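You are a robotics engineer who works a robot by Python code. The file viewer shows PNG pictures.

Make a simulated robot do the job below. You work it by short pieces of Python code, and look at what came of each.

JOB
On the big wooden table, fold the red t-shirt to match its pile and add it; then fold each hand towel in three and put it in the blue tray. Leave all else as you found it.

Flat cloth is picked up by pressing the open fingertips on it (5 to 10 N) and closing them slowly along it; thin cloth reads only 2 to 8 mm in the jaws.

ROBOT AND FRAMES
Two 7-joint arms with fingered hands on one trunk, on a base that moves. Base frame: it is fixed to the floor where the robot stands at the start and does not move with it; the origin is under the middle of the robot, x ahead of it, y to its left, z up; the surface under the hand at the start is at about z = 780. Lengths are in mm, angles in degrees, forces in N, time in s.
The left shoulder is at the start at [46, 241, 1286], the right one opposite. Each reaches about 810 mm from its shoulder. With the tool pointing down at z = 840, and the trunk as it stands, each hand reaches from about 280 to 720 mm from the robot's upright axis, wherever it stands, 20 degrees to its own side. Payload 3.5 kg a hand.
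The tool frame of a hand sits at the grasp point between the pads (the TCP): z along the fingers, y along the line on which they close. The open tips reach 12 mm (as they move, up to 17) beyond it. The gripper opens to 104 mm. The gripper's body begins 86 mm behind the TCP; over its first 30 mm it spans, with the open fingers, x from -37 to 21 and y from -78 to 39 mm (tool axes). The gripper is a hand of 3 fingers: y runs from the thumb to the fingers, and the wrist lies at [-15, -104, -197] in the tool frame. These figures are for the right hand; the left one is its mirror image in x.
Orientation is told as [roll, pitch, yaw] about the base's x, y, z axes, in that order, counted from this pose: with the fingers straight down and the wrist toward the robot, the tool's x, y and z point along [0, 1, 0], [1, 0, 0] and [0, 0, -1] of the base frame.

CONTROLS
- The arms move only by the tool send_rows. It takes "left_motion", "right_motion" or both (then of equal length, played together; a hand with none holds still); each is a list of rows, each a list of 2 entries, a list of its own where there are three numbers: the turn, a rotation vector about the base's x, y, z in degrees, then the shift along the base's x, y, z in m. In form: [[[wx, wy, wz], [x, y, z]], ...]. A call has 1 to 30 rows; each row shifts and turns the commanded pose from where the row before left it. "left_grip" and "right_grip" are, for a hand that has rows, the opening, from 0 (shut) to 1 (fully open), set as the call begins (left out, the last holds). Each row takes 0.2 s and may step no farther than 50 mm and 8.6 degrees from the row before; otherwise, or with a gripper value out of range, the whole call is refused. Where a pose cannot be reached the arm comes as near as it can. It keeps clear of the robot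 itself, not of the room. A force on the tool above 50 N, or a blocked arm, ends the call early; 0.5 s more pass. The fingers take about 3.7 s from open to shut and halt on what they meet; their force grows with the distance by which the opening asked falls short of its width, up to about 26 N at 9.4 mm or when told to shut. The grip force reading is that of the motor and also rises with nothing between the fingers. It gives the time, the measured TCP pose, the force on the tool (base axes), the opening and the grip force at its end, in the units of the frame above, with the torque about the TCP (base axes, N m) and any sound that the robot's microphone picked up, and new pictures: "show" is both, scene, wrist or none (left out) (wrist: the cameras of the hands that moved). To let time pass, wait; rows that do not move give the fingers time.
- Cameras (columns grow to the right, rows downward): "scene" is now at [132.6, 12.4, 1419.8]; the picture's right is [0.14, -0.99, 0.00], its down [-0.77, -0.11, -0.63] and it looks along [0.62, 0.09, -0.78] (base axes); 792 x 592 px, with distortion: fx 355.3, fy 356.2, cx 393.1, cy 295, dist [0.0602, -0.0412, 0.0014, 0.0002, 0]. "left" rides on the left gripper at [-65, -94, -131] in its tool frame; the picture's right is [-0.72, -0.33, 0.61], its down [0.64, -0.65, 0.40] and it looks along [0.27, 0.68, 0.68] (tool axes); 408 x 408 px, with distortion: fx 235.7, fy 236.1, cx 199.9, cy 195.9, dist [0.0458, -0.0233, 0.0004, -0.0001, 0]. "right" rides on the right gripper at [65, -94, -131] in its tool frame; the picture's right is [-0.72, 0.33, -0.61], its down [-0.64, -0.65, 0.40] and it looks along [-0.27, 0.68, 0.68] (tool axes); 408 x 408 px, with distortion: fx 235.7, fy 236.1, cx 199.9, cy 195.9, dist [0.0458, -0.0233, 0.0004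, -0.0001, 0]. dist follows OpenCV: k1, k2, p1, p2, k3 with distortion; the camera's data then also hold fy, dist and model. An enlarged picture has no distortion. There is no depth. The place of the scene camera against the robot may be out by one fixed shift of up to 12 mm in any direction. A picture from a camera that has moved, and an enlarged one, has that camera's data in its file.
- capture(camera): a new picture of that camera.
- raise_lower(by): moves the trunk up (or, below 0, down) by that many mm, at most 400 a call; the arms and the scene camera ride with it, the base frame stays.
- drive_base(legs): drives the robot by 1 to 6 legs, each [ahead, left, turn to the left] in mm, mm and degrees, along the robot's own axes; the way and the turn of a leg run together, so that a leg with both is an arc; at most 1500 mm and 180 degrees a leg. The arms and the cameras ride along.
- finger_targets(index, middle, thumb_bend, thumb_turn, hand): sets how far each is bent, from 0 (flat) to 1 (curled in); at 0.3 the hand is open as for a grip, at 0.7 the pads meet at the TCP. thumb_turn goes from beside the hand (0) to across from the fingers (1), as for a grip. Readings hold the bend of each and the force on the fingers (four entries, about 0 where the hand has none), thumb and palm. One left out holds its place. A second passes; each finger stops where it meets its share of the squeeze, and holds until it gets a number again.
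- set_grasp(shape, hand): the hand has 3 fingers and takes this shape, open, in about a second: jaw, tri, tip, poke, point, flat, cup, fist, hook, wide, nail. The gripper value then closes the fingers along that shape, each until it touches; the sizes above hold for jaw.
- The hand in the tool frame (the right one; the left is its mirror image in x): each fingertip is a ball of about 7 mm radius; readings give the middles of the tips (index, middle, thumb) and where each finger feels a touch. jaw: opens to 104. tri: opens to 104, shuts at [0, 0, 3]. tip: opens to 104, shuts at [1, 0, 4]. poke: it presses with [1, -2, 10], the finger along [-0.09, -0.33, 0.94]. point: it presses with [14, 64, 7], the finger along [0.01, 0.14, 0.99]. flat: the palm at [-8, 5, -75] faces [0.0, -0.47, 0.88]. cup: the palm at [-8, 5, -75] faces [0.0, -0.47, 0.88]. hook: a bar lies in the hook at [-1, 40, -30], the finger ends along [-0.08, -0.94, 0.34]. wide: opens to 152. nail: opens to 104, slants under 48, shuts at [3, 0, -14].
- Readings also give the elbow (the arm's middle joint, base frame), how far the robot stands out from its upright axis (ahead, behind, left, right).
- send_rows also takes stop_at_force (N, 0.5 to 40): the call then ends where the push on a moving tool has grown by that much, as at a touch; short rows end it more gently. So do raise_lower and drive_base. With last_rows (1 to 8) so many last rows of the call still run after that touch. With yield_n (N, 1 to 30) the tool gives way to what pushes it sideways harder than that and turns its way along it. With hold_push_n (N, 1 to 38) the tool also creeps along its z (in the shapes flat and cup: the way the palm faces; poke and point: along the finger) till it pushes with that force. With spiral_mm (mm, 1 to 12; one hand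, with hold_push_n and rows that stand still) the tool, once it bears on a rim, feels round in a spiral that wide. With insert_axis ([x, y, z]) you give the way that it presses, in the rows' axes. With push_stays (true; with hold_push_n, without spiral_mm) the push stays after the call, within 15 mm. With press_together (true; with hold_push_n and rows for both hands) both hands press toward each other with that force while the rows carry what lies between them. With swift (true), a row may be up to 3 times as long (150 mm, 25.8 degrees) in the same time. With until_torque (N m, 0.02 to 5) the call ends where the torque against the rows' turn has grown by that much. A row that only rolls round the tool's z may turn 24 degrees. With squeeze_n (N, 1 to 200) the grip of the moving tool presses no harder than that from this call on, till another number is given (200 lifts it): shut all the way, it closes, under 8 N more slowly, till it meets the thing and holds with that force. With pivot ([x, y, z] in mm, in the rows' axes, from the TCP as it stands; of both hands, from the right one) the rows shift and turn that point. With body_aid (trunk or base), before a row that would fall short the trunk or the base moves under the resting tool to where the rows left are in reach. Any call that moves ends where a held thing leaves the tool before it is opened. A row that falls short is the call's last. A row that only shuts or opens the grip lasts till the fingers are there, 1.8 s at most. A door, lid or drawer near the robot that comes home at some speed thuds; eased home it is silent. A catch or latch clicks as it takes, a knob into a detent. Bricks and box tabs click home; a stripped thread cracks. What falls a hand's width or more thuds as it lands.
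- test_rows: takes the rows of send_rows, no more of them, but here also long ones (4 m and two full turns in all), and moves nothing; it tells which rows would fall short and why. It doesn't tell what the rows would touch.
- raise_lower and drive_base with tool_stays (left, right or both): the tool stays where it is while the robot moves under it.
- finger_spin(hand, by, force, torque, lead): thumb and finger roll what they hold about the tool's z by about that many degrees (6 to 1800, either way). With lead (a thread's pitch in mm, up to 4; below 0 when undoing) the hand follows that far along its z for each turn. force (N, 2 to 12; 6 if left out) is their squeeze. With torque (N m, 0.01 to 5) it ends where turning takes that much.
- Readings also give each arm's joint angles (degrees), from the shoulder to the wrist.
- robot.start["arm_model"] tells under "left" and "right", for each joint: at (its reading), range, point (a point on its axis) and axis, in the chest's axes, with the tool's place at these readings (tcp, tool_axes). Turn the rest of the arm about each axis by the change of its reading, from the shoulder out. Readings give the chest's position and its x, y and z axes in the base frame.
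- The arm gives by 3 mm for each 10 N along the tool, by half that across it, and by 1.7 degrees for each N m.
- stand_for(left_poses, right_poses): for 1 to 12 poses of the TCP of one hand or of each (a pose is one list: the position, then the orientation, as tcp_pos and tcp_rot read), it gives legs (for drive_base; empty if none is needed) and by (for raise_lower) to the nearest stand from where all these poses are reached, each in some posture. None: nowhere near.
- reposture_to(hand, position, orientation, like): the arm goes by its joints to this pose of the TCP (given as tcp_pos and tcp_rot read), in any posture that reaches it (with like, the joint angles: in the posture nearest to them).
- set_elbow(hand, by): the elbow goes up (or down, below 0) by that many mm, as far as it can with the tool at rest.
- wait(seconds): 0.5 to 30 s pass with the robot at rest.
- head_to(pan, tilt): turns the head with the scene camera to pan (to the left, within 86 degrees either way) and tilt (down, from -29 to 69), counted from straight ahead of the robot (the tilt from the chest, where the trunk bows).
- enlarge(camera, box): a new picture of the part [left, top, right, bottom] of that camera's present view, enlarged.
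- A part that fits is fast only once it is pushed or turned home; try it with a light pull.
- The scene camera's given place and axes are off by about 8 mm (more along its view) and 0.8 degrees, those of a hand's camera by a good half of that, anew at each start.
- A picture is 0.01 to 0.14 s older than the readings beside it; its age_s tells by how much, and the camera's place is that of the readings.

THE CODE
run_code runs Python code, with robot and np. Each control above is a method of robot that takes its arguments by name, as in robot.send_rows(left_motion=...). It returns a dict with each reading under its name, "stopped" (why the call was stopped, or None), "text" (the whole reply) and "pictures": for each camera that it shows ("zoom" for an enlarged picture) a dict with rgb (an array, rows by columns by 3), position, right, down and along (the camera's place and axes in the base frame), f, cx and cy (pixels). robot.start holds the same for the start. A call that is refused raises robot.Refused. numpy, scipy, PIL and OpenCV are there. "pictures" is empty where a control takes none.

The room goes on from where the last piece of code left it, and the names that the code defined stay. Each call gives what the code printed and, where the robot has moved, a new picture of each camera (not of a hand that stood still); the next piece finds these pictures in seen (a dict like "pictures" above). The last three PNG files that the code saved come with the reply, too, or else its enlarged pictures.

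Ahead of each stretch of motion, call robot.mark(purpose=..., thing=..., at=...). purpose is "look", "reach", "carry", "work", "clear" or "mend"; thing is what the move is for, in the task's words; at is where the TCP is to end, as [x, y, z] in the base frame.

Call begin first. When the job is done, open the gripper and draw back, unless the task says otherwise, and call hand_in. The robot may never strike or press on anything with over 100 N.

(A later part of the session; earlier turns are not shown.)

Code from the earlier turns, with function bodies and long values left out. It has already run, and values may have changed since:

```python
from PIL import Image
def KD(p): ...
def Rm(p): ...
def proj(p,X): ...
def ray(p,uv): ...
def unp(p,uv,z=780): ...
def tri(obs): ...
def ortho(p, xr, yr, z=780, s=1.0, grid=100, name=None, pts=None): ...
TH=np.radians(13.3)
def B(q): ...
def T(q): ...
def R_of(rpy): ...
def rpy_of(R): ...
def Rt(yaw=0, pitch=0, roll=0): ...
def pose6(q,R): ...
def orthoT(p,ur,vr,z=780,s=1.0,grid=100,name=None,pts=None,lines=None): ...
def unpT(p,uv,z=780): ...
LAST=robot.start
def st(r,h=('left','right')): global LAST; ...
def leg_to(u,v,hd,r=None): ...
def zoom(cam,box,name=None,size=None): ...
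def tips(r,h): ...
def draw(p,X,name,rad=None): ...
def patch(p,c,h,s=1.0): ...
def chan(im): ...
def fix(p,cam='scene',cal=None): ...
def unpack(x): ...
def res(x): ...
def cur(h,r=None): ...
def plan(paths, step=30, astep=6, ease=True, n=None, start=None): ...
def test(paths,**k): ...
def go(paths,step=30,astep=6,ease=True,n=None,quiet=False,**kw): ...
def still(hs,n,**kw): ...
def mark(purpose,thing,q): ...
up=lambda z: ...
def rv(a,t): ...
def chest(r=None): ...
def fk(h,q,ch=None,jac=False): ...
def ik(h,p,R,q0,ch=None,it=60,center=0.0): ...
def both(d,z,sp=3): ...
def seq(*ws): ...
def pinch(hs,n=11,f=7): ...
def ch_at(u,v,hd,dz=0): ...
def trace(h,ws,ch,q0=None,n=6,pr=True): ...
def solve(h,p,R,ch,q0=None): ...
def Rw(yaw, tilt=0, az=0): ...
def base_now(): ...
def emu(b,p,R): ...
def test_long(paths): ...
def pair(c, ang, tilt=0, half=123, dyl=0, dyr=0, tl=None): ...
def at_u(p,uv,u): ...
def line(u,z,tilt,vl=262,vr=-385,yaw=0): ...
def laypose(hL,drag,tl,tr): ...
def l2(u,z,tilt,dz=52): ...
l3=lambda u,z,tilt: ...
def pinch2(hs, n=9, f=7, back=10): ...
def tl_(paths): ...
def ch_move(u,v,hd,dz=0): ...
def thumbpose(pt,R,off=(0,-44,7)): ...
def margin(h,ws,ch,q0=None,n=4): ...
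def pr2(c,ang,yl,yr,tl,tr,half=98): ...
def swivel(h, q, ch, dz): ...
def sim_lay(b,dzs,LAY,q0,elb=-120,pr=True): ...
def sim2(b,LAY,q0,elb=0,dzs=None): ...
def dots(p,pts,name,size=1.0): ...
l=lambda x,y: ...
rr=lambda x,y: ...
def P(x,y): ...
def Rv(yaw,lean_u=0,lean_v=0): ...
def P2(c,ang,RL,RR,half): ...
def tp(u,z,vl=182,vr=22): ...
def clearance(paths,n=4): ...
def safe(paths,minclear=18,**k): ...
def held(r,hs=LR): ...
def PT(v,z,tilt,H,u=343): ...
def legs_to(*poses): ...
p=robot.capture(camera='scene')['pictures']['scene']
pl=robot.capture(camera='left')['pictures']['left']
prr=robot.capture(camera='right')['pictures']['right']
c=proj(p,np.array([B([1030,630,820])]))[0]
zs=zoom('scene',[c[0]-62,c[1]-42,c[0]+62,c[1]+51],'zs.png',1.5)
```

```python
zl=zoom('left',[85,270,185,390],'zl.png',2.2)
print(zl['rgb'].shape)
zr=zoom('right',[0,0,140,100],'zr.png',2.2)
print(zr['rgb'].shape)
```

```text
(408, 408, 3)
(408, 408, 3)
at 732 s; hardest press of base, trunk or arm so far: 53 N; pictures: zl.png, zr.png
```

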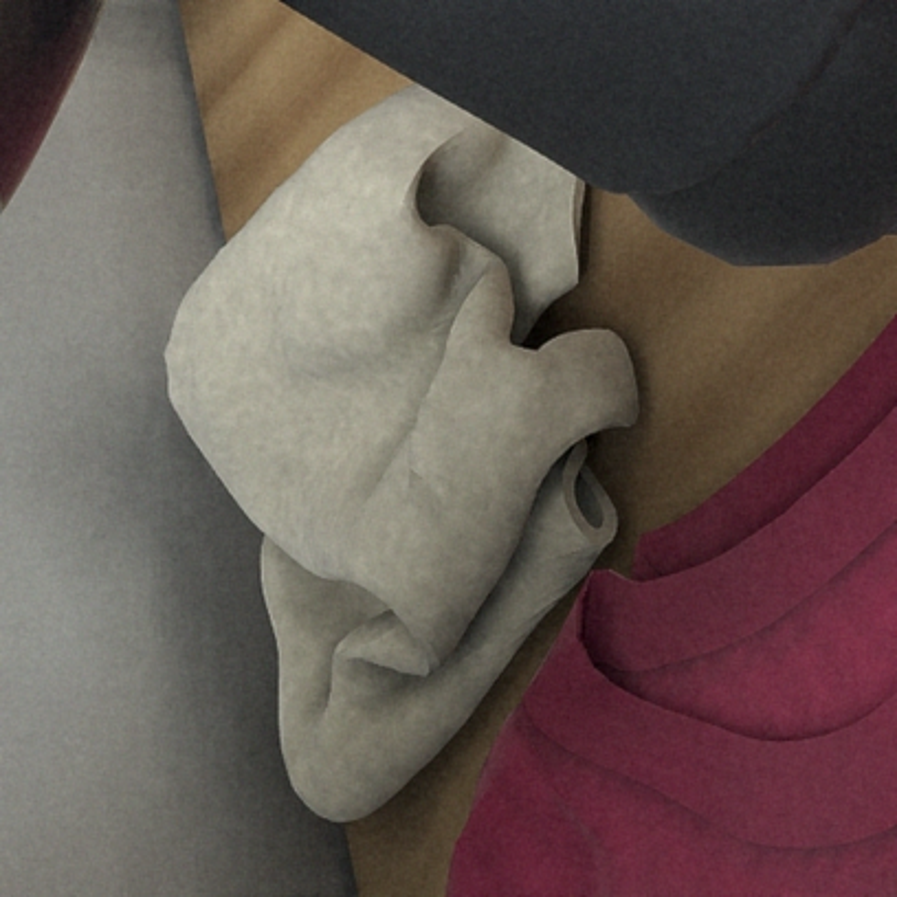

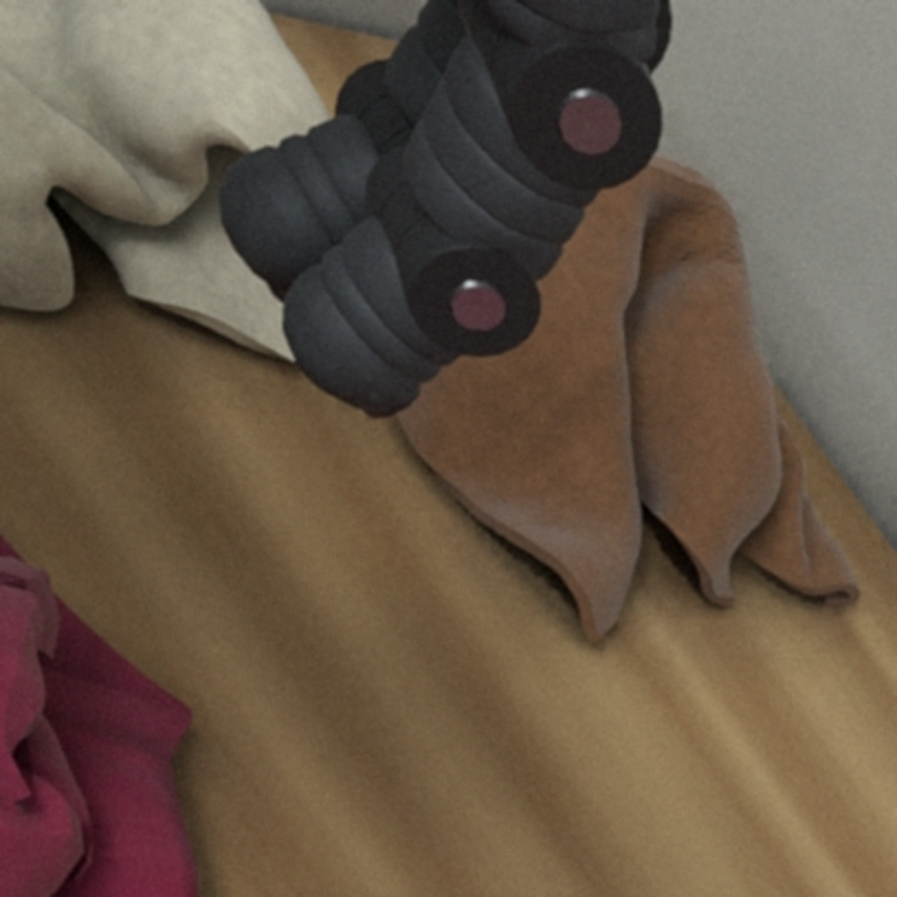

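```python
def t3(*o):
    X,e=tri([(pp,np.array(uv)/s) for pp,uv,s in o]); return np.round(T(X)),[list(x) for x in e]
print('A',t3((zs,(820,553),1.5),(zl,(577,285),2.2),(zr,(127,293),2.2)))
print('A',t3((zs,(820,553),1.5),(zl,(577,285),2.2)))
print('flap tip',t3((zs,(760,708),1.5),(zl,(632,427),2.2)))
print('flap2',t3((zs,(813,635),1.5),(zl,(622,335),2.2)))
print('neck',t3((zs,(745,565),1.5),(zl,(535,348),2.2)))
print('roll',t3((zs,(655,725),1.5),(zl,(590,500),2.2)))
print('knee',t3((zs,(385,705),1.5),(zl,(430,672),2.2)))
print('cave',t3((zs,(745,372),1.5),(zl,(428,225),2.2)))
print('bulge',t3((zs,(770,465),1.5),(zl,(503,265),2.2)))
print('collar',t3((zs,(635,762),1.5),(zl,(592,572),2.2)))
print('top',t3((zs,(357,208),1.5),(zl,(166,355),2.2)))
for uv in [(1010,380),(820,553),(760,708),(813,635)]: print(uv,unpT(zs,np.array(uv)/1.5,785))
for uv in [(597,640),(722,603),(857,593)]: print(uv,unpT(zr,np.array(uv)/2.2,783))
```

```text
A (array([1075.,  629.,  732.]), [[np.float64(0.8), np.float64(-24.5)], [np.float64(0.6), np.float64(7.0)], [np.float64(-4.0), np.float64(7.7)]])
A (array([1109.,  663.,  684.]), [[np.float64(-5.3), np.float64(-13.0)], [np.float64(6.3), np.float64(2.7)]])
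flap tip (array([1052.,  658.,  688.]), [[np.float64(-6.1), np.float64(-10.2)], [np.float64(5.8), np.float64(1.5)]])
flap2 (array([1097.,  669.,  663.]), [[np.float64(-5.6), np.float64(-10.5)], [np.float64(5.5), np.float64(1.7)]])
neck (array([1076.,  657.,  720.]), [[np.float64(-6.1), np.float64(-16.6)], [np.float64(8.0), np.float64(3.8)]])
roll (array([1041.,  679.,  694.]), [[np.float64(-6.1), np.float64(-10.5)], [np.float64(5.8), np.float64(1.6)]])
knee (array([1006.,  708.,  747.]), [[np.float64(-6.8), np.float64(-14.8)], [np.float64(7.8), np.float64(3.2)]])
cave (array([1115.,  655.,  752.]), [[np.float64(-2.3), np.float64(-22.6)], [np.float64(8.7), np.float64(7.4)]])
bulge (array([1117.,  667.,  712.]), [[np.float64(-4.2), np.float64(-15.4)], [np.float64(6.8), np.float64(4.0)]])
collar (array([997., 649., 737.]), [[np.float64(-6.5), np.float64(-10.4)], [np.float64(6.2), np.float64(1.5)]])
top (array([1122.,  733.,  798.]), [[np.float64(0.3), np.float64(-22.2)], [np.float64(7.4), np.float64(8.3)]])
(1010, 380) [[1074.3  562.1  785. ]]
(820, 553) [[1018.9  589.5  785. ]]
(760, 708) [[974. 588. 785.]]
(813, 635) [[995.  583.1 785. ]]
(597, 640) [[1114.7  449.3  783. ]]
(722, 603) [[1174.8  460.2  783. ]]
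(857, 593) [[1241.4  460.6  783. ]]
at 732 s; hardest press of base, trunk or arm so far: 53 N; pictures: none, as the robot has not moved
```

```python
for yaw in (-10,-30,-45):
    P={'left':[((1000,555,950),Rw(yaw,0)),((1035,582,850),Rw(yaw,3,0)),((1035,582,797),Rw(yaw,3,0))]}
    print(yaw,tl_(P)); print(clearance(P))
```

```text
-10 left hand would fall short: row 3 (row 3: the arm is stretched; short by 21.0 mm and 0.0 degrees; the last pose is in reach with t
(22, 'left', 'wall', array([ 616.,  654., 1201.]))
-30 left hand would fall short: row 2, 3 (row 2: the arm is stretched; short by 23.0 mm and 1.0 degrees; the last pose is in reach wit
(19, 'left', 'wall', array([ 614.,  657., 1209.]))
-45 left hand would fall short: row 2, 3 (row 2: the arm is stretched; short by 66.0 mm and 2.0 degrees; the last pose is in reach wit
(19, 'left', 'wall', array([ 614.,  657., 1210.]))
at 732 s; hardest press of base, trunk or arm so far: 53 N; pictures: scene
```

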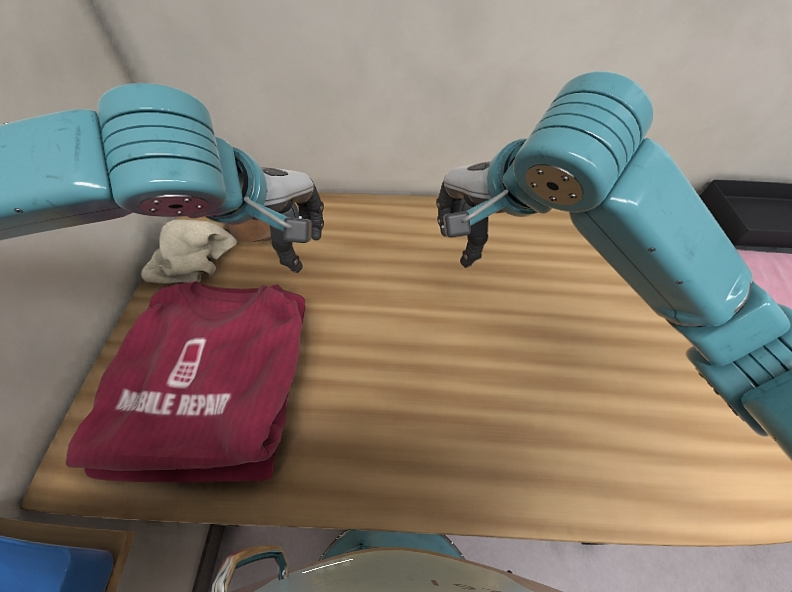

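```python
mark('reach','cream hand towel',(1035,582,797))
r=safe({'left':[((1015,560,1005),Rw(-15,0))]},step=40,left_grip=0.45)
r=st(robot.raise_lower(by=-85))
pl=fix(robot.capture(camera='left')['pictures']['left'],'left')
c=proj(pl,np.array([B([1020,595,795])]))[0]; print(c)
zl=fix(zoom('left',[c[0]-75,c[1]-75,c[0]+75,c[1]+75],'zl.png',2.4),'left')
orthoT(pl,(920,1150),(500,720),z=788,s=4,grid=50,name='o.png')
```

```text
t 733.9 stopped None base [335.9, 259.1, 16.0] T [386. 175.] chest [369.4, 270.9, 1253.7]
  left T [1014.5  559.7 1005.2] rpyT [  0.    0.2 -15. ] F [0.5 0.2 0.5] w 46.5 gf 0.0 ff [0.1, 0.0, 0.0, 0.0, 0.0, 0.0] 
     q [83.3, 47.7, -78.1, 63.8, 83.2, -52.4, -3.0] elb [ 640.  635. 1211.]
t 735.5 stopped None base [335.8, 259.1, 16.0] T [386. 175.] chest [392.2, 277.3, 1168.2]
  left T [1014.4  559.2  921.9] rpyT [  0.2   0.1 -15. ] F [ 0.8  0.3 -0.4] w 46.5 gf 0.0 ff [0.0, 0.0, 0.0, 0.1, 0.0, 0.1] 
     q [67.1, 45.8, -42.6, 73.6, 63.4, -67.4, -3.0] elb [ 646.  633. 1064.]
  right T [866.1 106.7 955.6] rpyT [ 0.3 -0.3 18. ] F [ 0.2  0.4 -0.6] w 42.5 gf 0.1 ff [0.1, 0.0, 0.0, 0.1, 0.0, 0.0] 
     q [50.5, 18.6, -37.3, 125.5, 26.8, -109.7, 37.6] elb [ 691. -129.  961.]
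[255.98494825 294.41411999]
at 736 s; hardest press of base, trunk or arm so far: 53 N; pictures: scene, right, left, zl.png, o.png
```

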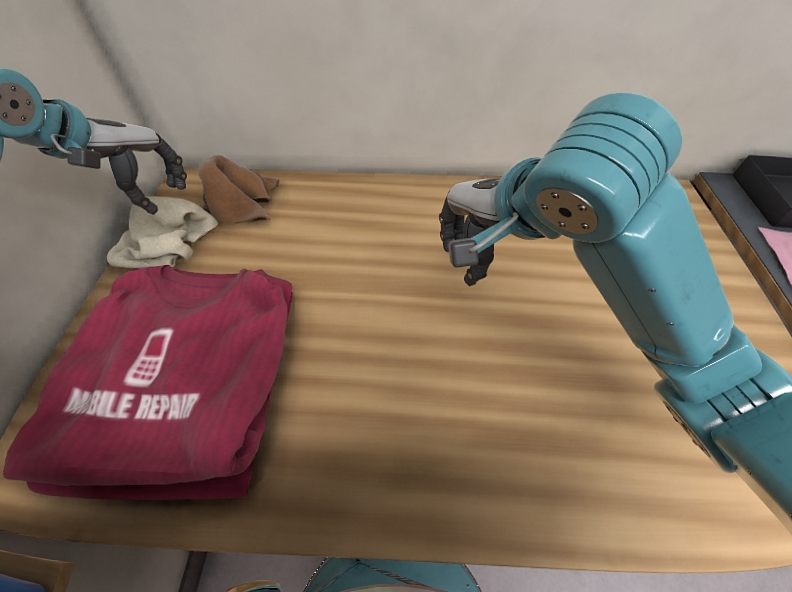

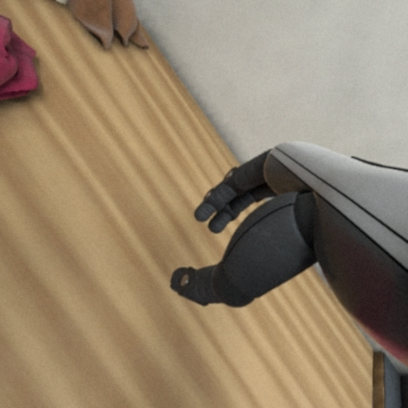

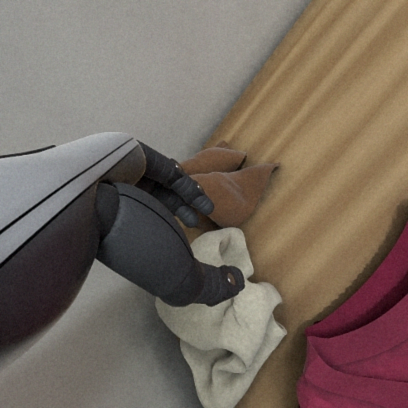

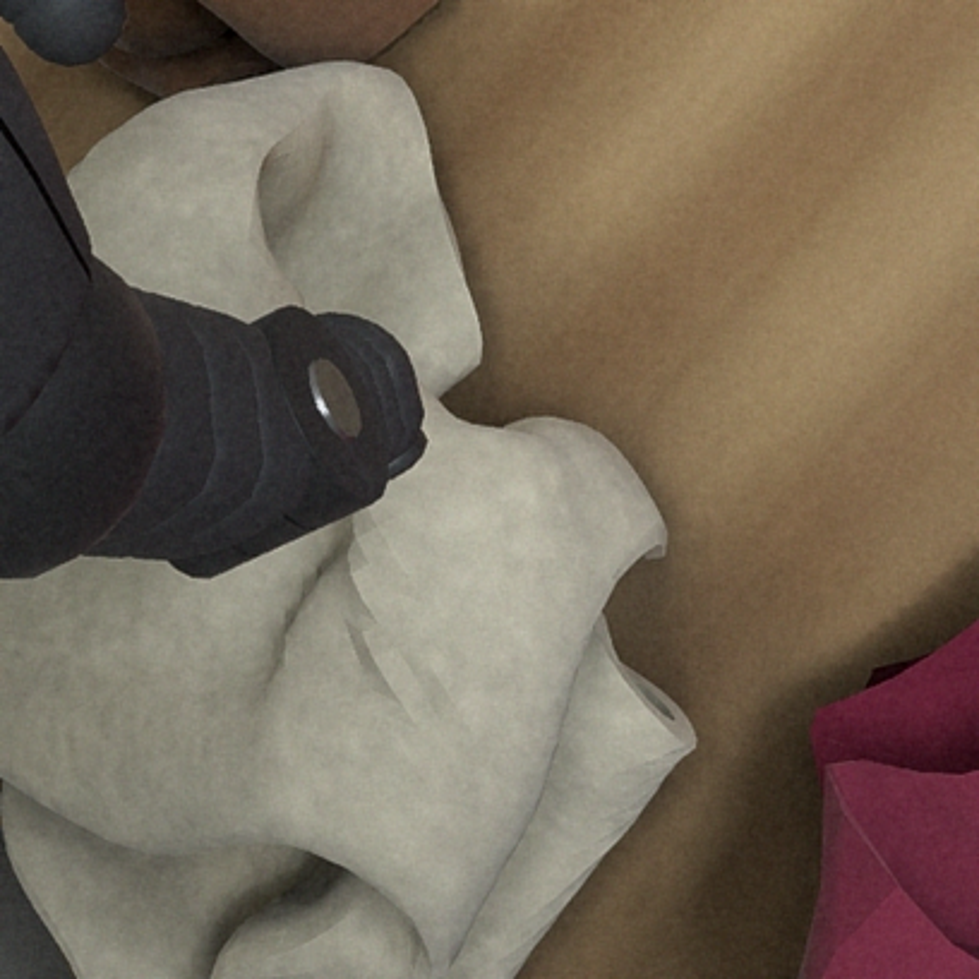

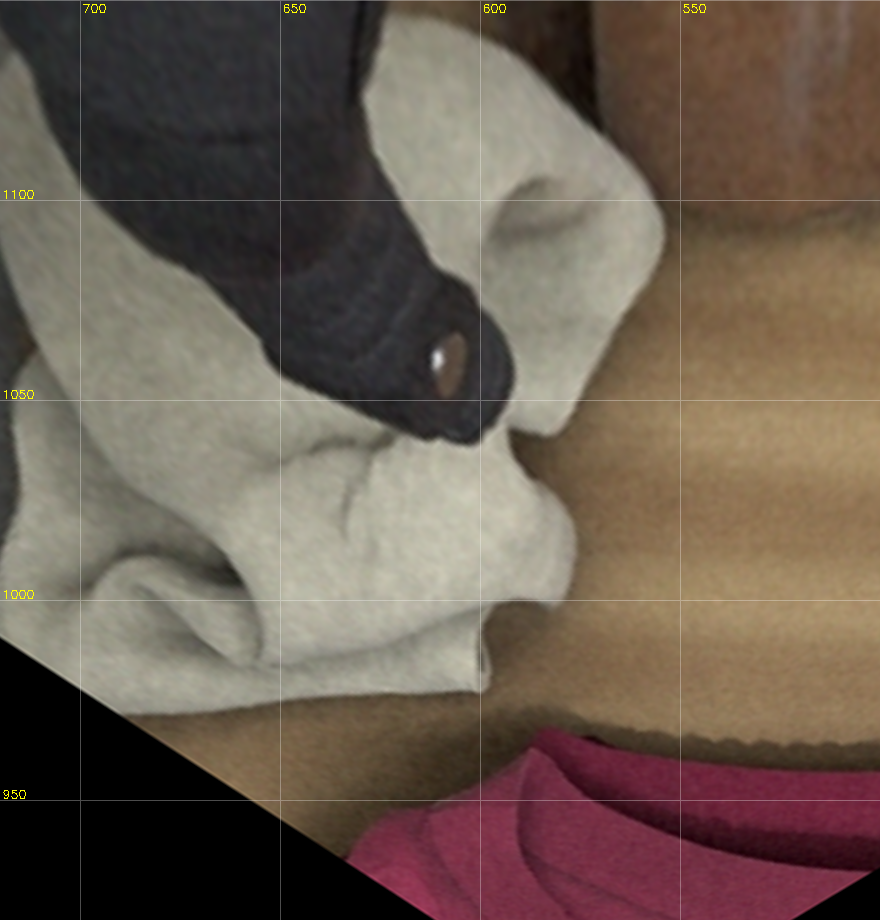

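```python
p=fix(robot.capture(camera='scene')['pictures']['scene'])
c=proj(p,np.array([B([1030,600,800])]))[0]; print(c)
zs2=fix(zoom('scene',[c[0]-50,c[1]-38,c[0]+50,c[1]+37],'zs.png',1.5))
zsf=fix(zs)
print('flap tip',t3((zsf,(760,708),1.5),(zl,(660,557),2.4)))
print('flap2',t3((zsf,(813,635),1.5),(zl,(625,462),2.4)))
print('A',t3((zsf,(820,553),1.5),(zl,(480,362),2.4)))
print('roll',t3((zsf,(655,725),1.5),(zl,(655,700),2.4)))
print('collar',t3((zsf,(635,762),1.5),(zl,(828,765),2.4)))
print('neck',t3((zsf,(745,565),1.5),(zl,(503,428),2.4)))
zr=fix(zoom('right',[0,0,150,110],'zr.png',2),'right')
```

```text
[178.89506226 240.6630967 ]
flap tip (array([1000.,  585.,  779.]), [[np.float64(-0.4), np.float64(0.1)], [np.float64(0.0), np.float64(-0.3)]])
flap2 (array([1012.,  575.,  789.]), [[np.float64(-5.8), np.float64(4.1)], [np.float64(-0.9), np.float64(-6.1)]])
A (array([1043.,  584.,  783.]), [[np.float64(0.0), np.float64(-0.3)], [np.float64(0.1), np.float64(0.2)]])
roll (array([984., 598., 793.]), [[np.float64(-1.7), np.float64(0.6)], [np.float64(0.0), np.float64(-1.6)]])
collar (array([956., 580., 817.]), [[np.float64(2.7), np.float64(-1.4)], [np.float64(0.1), np.float64(3.3)]])
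neck (array([1022.,  585.,  804.]), [[np.float64(2.3), np.float64(-2.1)], [np.float64(0.5), np.float64(2.7)]])
at 736 s; hardest press of base, trunk or arm so far: 53 N; pictures: zs.png, zr.png
```

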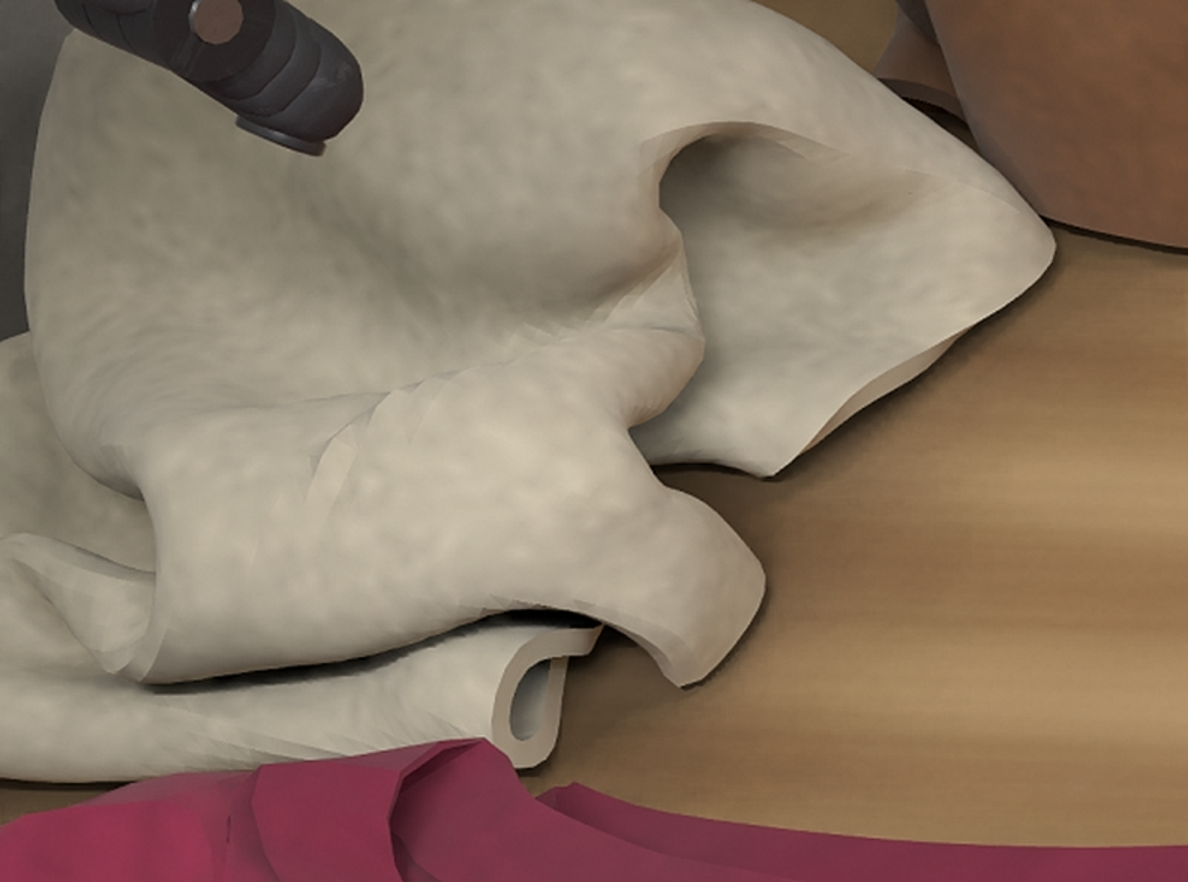

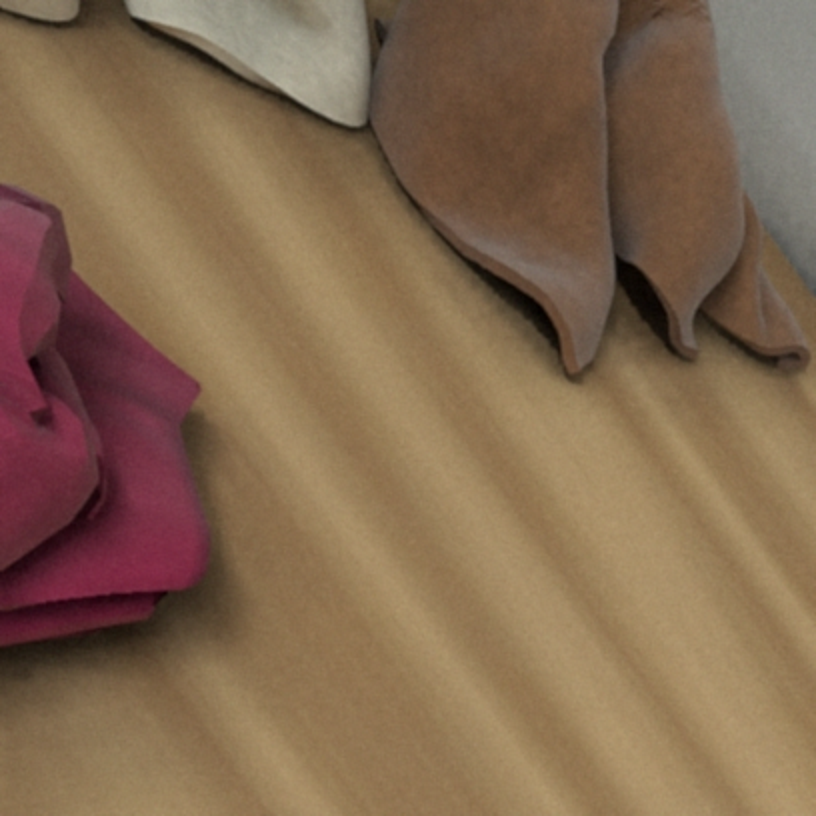

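```python
R=Rw(-8,2,0)
P={'left':[((1009,581,845),R),((1008,581,799),R)]}
print(tl_(P),clearance(P))
r=safe(P,step=25,left_grip=0.35)
r=pinch(['left'],10,6)
print(r['left_fingertips'])
mark('carry','cream hand towel',(900,160,1190))
r=safe({'left':[((1010,578,870),R)]},step=20)
zl=zoom('left',[150,150,350,350],'zl.png',2)
```

```text
every row is in reach (40, 'left', 'wall', array([ 627.,  636., 1041.]))
t 737.4 stopped None base [335.9, 259.1, 16.0] T [386. 175.] chest [392.6, 277.3, 1168.2]
  left T [1008.8  581.3  798. ] rpyT [ 0.2 -2.1 -8.1] F [ 0.6 -0.   2.5] w 36.3 gf 0.0 ff [0.1, 0.0, 0.0, 0.0, 0.0, 0.0] 
     q [53.7, 43.8, -42.4, 67.1, 57.1, -49.2, -0.7] elb [ 622.  624. 1015.]
t 738.7 stopped None base [335.9, 259.1, 16.0] T [386. 175.] chest [392.5, 277.3, 1168.1]
  left T [1009.2  581.3  796.5] rpyT [ 0.3 -2.3 -8. ] F [ 0.7 -0.2  4.6] w 36.3 gf 0.1 ff [0.0, 0.0, 0.1, 0.0, 0.0, 0.0] 
     q [53.5, 43.7, -42.4, 67.0, 56.9, -48.8, -0.7] elb [ 622.  624. 1014.]
t 742.5 stopped None base [335.9, 259.1, 16.0] T [386. 175.] chest [392.4, 277.2, 1168.1]
  left T [1009.5  581.2  794.1] rpyT [ 0.2 -2.3 -8. ] F [1.1 1.  6.5] w 0.0 gf 26.1 ff [0.0, 0.0, 0.0, 0.0, 0.0, 0.0] 
     q [53.4, 43.5, -42.3, 66.5, 57.0, -48.4, -0.9] elb [ 622.  623. 1013.]
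[[-5.6, 2.9, 3.5], [10.4, 9.8, 3.4], [2.0, -11.1, 3.3]]
t 743.9 stopped None base [335.9, 259.1, 16.0] T [386. 175.] chest [392.8, 277.6, 1168.1]
  left T [1009.5  577.5  867. ] rpyT [ 0.2 -2.1 -8. ] F [-0.1  0.2 -0.4] w 0.0 gf 26.4 ff [0.1, 0.0, 0.0, 0.0, 0.0, 0.0] 
     q [58.1, 47.0, -40.6, 75.0, 57.1, -58.8, 3.7] elb [ 624.  637. 1037.]
at 744 s; hardest press of base, trunk or arm so far: 53 N; pictures: scene, left, zl.png
```

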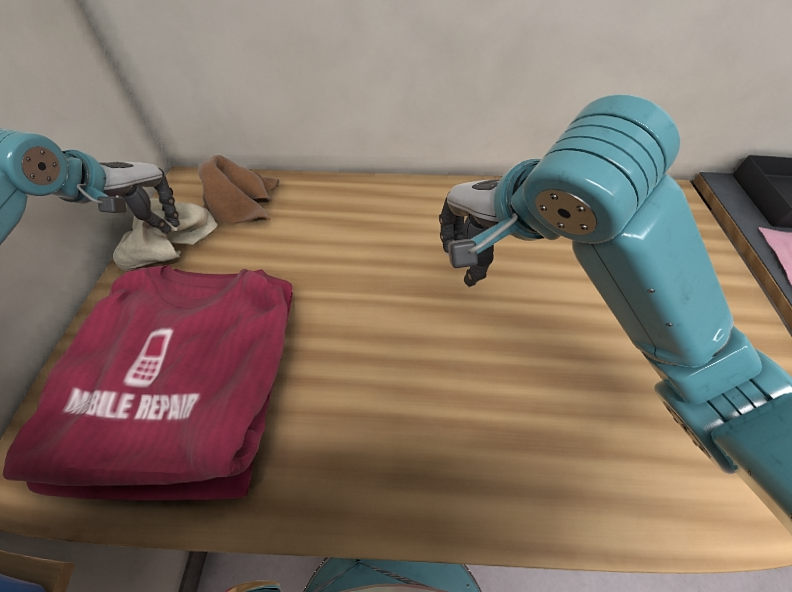

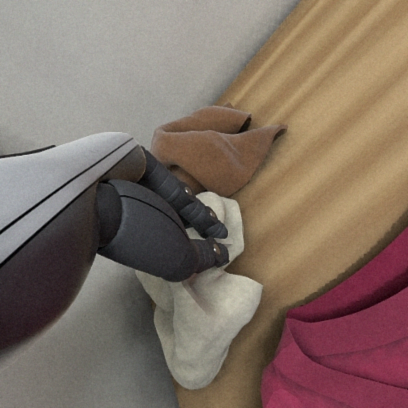

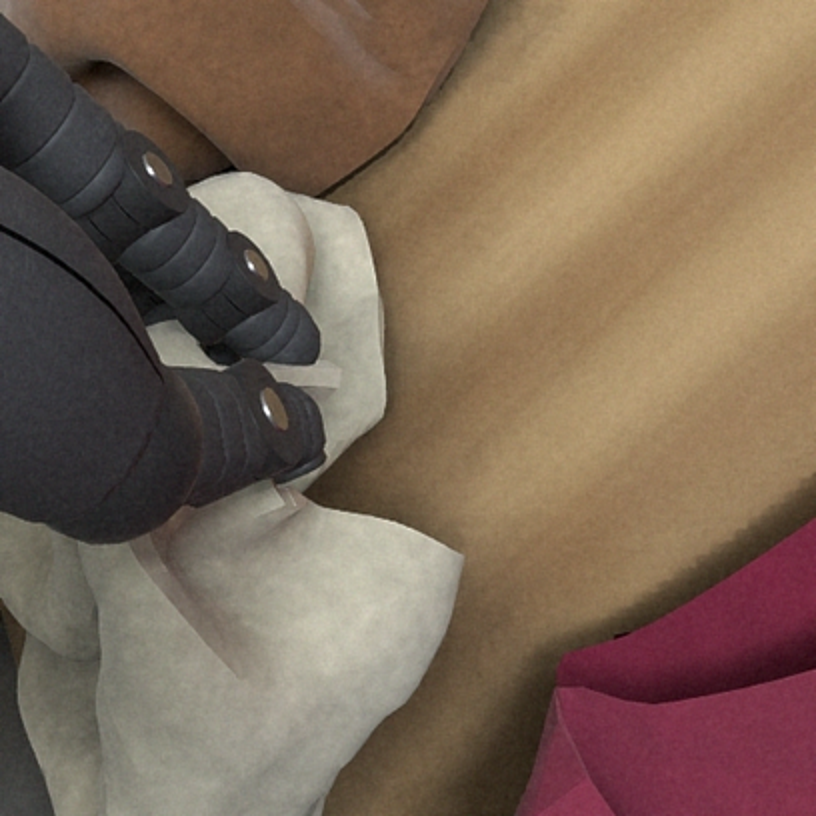

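```python
r=st(robot.raise_lower(by=85))
for tilt in (0,15,30):
    P={'left':[((1020,578,1150),Rw(-8,tilt*.7,0)),((1020,520,1245),Rw(-8,tilt,0)),((1010,340,1245),Rw(-10,tilt,0)),((1000,260,1215),Rw(-10,tilt,0))],
       'right':[((867,80,1039),None),((867,40,1039),None),((867,-20,1039),None),((867,-60,1039),None)]}
    print(tilt,tl_(P),clearance(P))
```

```text
t 745.5 stopped None base [335.9, 259.1, 16.0] T [386. 175.] chest [370.0, 271.1, 1253.7]
  left T [1009.4  577.9  950.4] rpyT [ 0.1 -1.9 -8.1] F [ 0.6  0.5 -0.3] w 0.0 gf 26.1 ff [0.0, 0.0, 0.0, 0.0, 0.0, 0.1] 
     q [53.5, 37.1, -27.8, 65.8, 49.8, -63.4, -5.9] elb [ 624.  601. 1105.]
  right T [ 867.   106.8 1037.7] rpyT [ 0.3 -0.1 18. ] F [-0.1  0.  -1.4] w 42.5 gf 0.0 ff [0.0, 0.1, 0.0, 0.0, 0.0, 0.0] 
     q [45.6, 15.1, -33.9, 119.9, 23.8, -107.8, 31.4] elb [ 666. -113. 1042.]
0 every row is in reach (70, 'left', 'wall', array([ 647.,  606., 1150.]))
15 every row is in reach (57, 'left', 'wall', array([ 647.,  619., 1177.]))
30 every row is in reach (42, 'left', 'wall', array([ 619.,  634., 1149.]))
at 746 s; hardest press of base, trunk or arm so far: 53 N; pictures: scene, right, left
```

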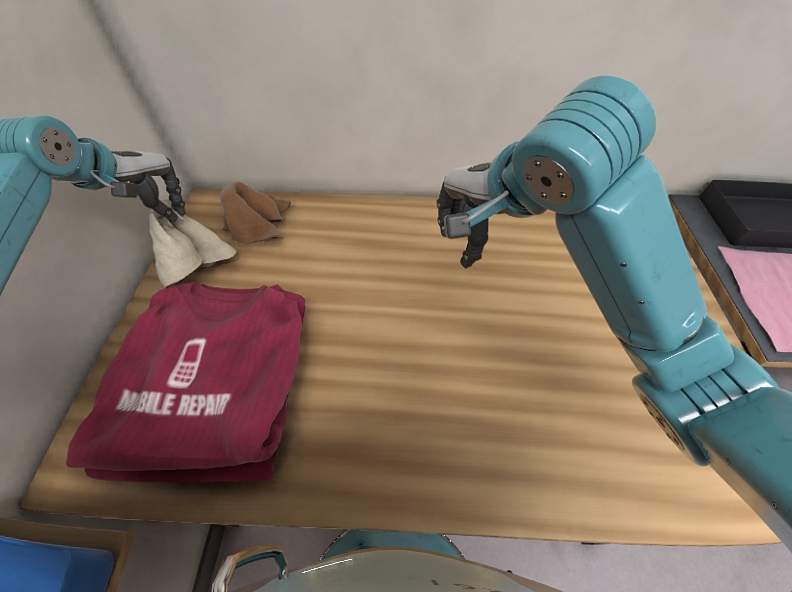

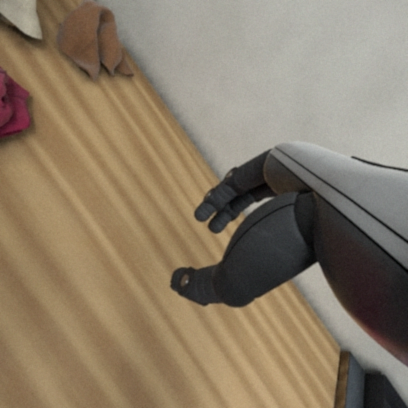

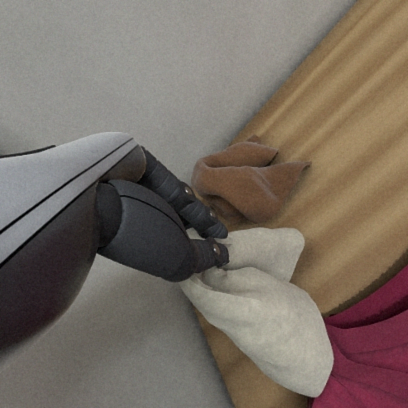

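```python
mark('carry','cream hand towel',(1000,250,1215))
P={'left':[((1022,578,1150),Rw(-8,0,0)),((1022,530,1245),Rw(-8,4,0)),((1018,350,1245),Rw(-10,4,0)),((1000,250,1215),Rw(-10,4,0))]}
r=safe(P,step=40)
p=fix(robot.capture(camera='scene')['pictures']['scene'])
c=proj(p,np.array([B([1000,250,1000])]))[0]; print(c)
zs=fix(zoom('scene',[c[0]-150,c[1]-125,c[0]+150,c[1]+100],'zs.png',1.4))
```

```text
t 750.3 stopped None base [335.9, 259.1, 16.0] T [386. 175.] chest [369.6, 271.0, 1252.9]
  left T [1000.   249.7 1216. ] rpyT [ 0.7 -3.9 -9.8] F [ 0.7  0.5 -0.1] w 0.0 gf 25.2 ff [0.1, 0.0, 0.0, 0.0, 0.0, 0.0] 
     q [91.1, 7.8, -49.1, 73.1, 43.1, -94.8, 34.2] elb [ 732.  454. 1247.]
[360.44682172 197.26692878]
at 752 s; hardest press of base, trunk or arm so far: 53 N; pictures: scene, left, zs.png
```

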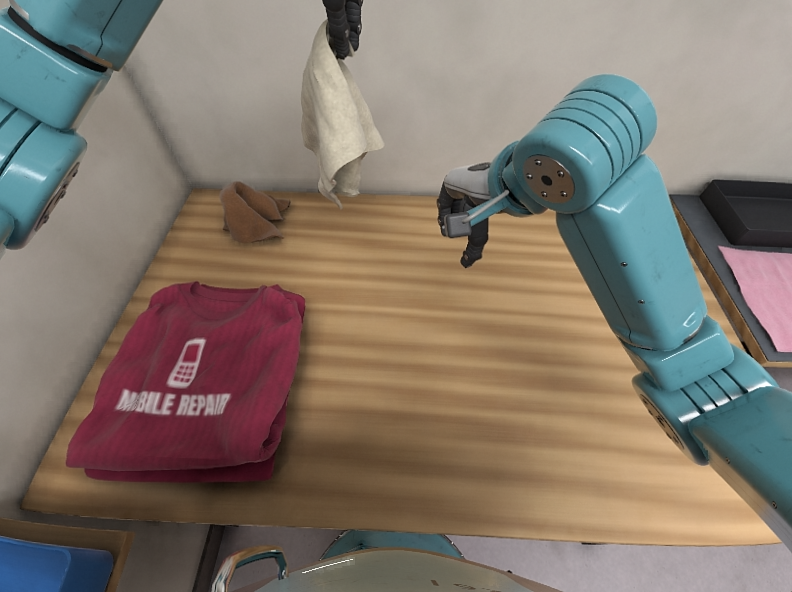

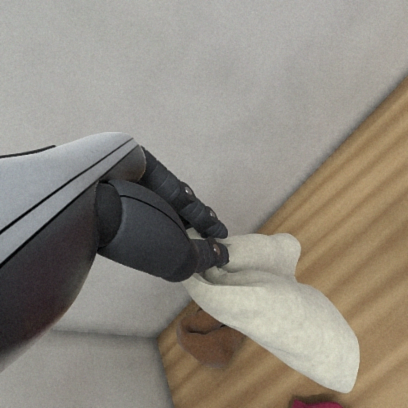

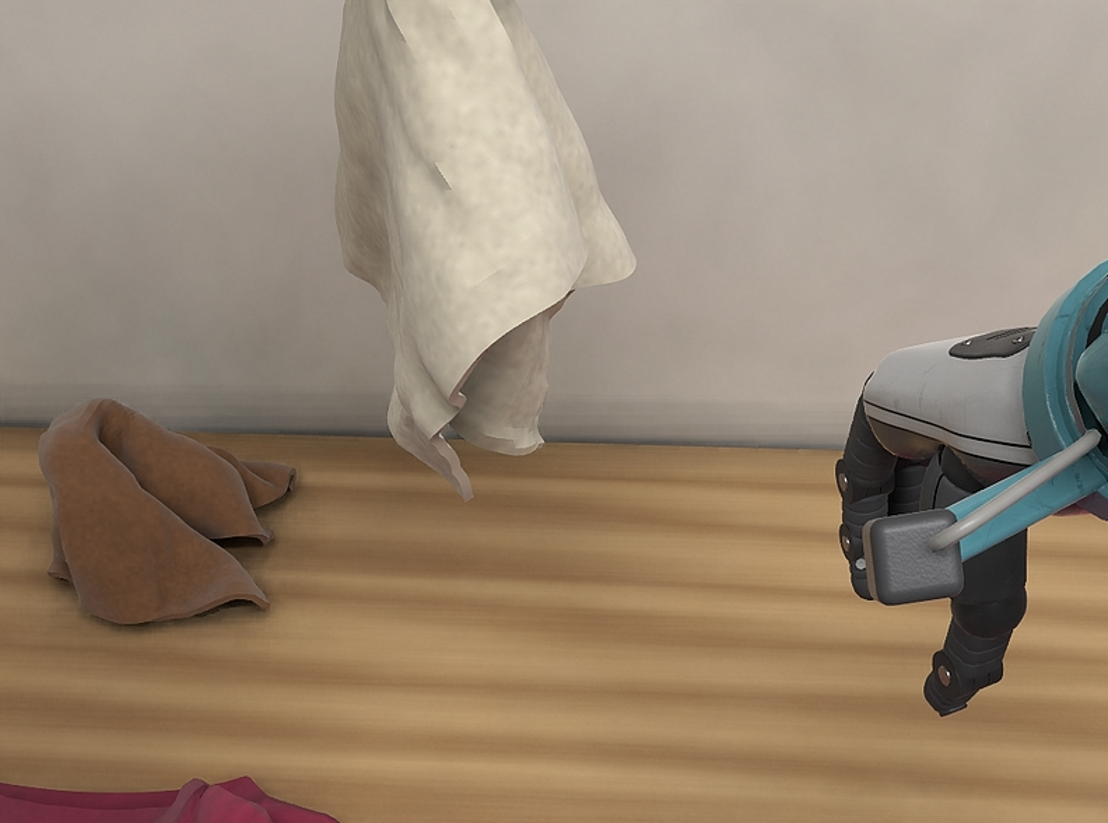

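```python
zs=fix(zoom('scene',[250,10,450,220],'zs.png',1.6))
prr=fix(robot.capture(camera='right')['pictures']['right'],'right')
Image.fromarray(prr['rgb']).resize((816,816),Image.BICUBIC).save('zr.png')
zl=fix(zoom('left',[165,195,375,405],'zl.png',2.2),'left')
def on_u(p,uv,u):
    d=T(ray(p,uv)[0]); o=T(p['position']); return np.round(o+d*(u-o[0])/d[0])
for uv in [(340,208),(358,193),(383,146),(303,146),(325,22)]: print(uv,on_u(p,uv,990))
```

```text
(340, 208) [990. 284. 985.]
(358, 193) [ 990.  252. 1017.]
(383, 146) [ 990.  211. 1097.]
(303, 146) [ 990.  322. 1094.]
(325, 22) [ 990.  269. 1236.]
at 755 s; hardest press of base, trunk or arm so far: 53 N; pictures: zs.png, zr.png, zl.png
```

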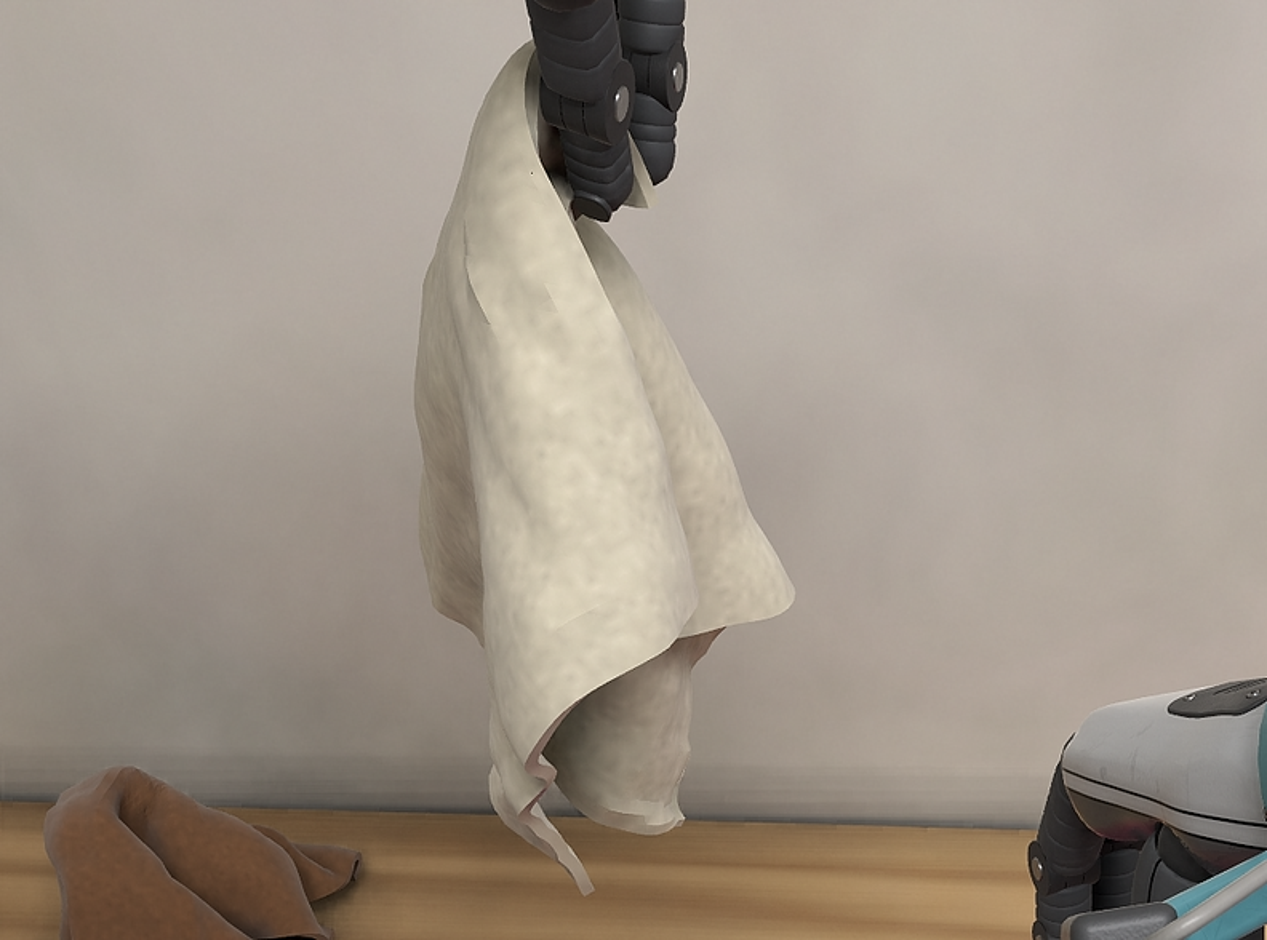

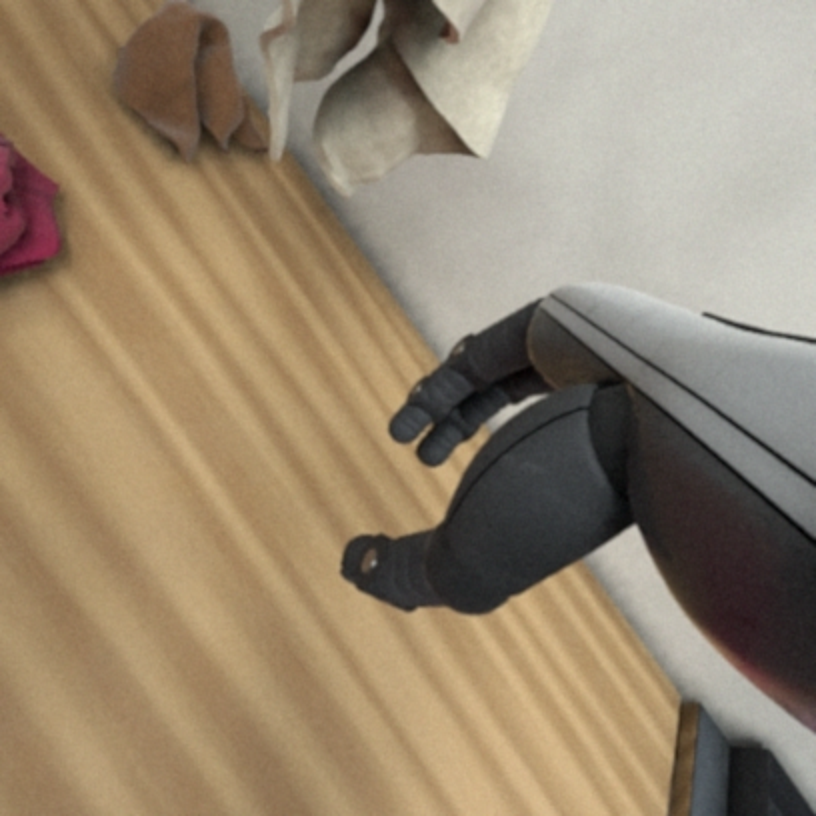

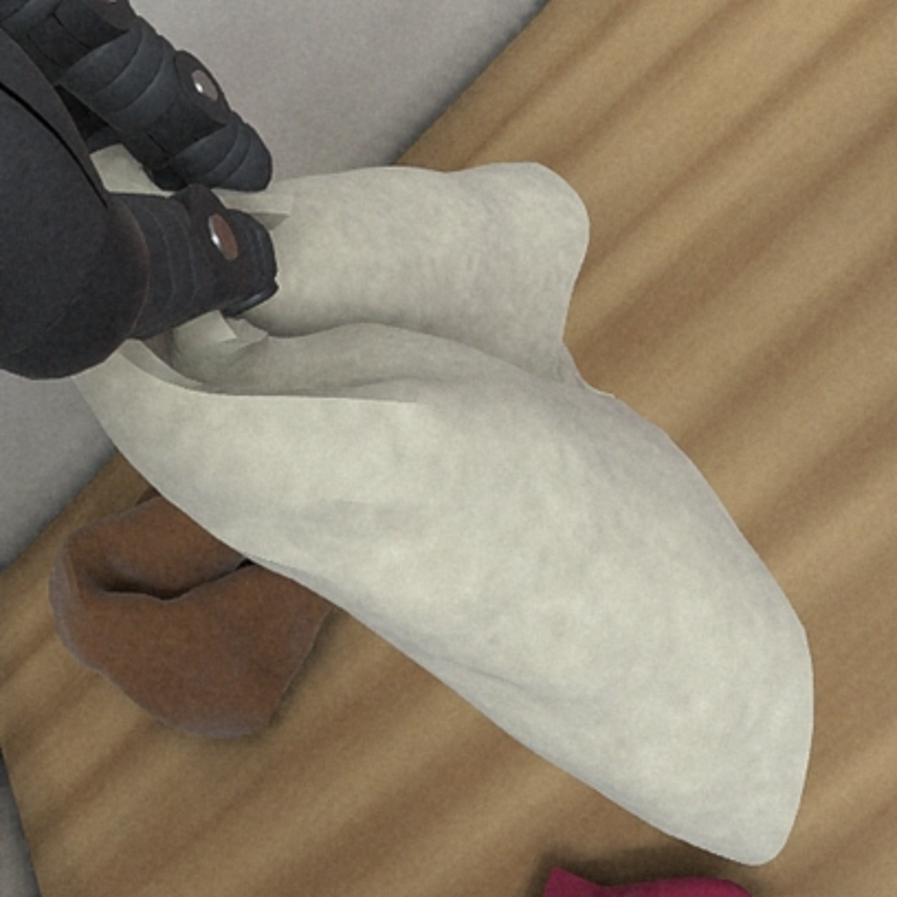

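```python
zr=fix(zoom('right',[120,0,290,115],'zr.png',2.6),'right')
S=1.6
print('tip',t3((zs,(588,893),S),(prr,(275,160),2)))
print('round',t3((zs,(683,822),S),(prr,(347,193),2)))
print('c3',t3((zs,(793,598),S),(prr,(485,157),2)))
print('c4',t3((zs,(695,612),S),(prr,(448,40),2)))
```

```text
tip (array([972., 280., 997.]), [[np.float64(0.1), np.float64(-0.7)], [np.float64(-0.3), np.float64(0.1)]])
round (array([1006.,  249., 1002.]), [[np.float64(0.3), np.float64(-0.6)], [np.float64(-0.3), np.float64(0.1)]])
c3 (array([1033.,  210., 1072.]), [[np.float64(0.7), np.float64(-0.7)], [np.float64(-0.4), np.float64(-0.1)]])
c4 (array([ 962.,  234., 1111.]), [[np.float64(0.0), np.float64(0.0)], [np.float64(0.0), np.float64(0.0)]])
at 755 s; hardest press of base, trunk or arm so far: 53 N; pictures: zr.png
```

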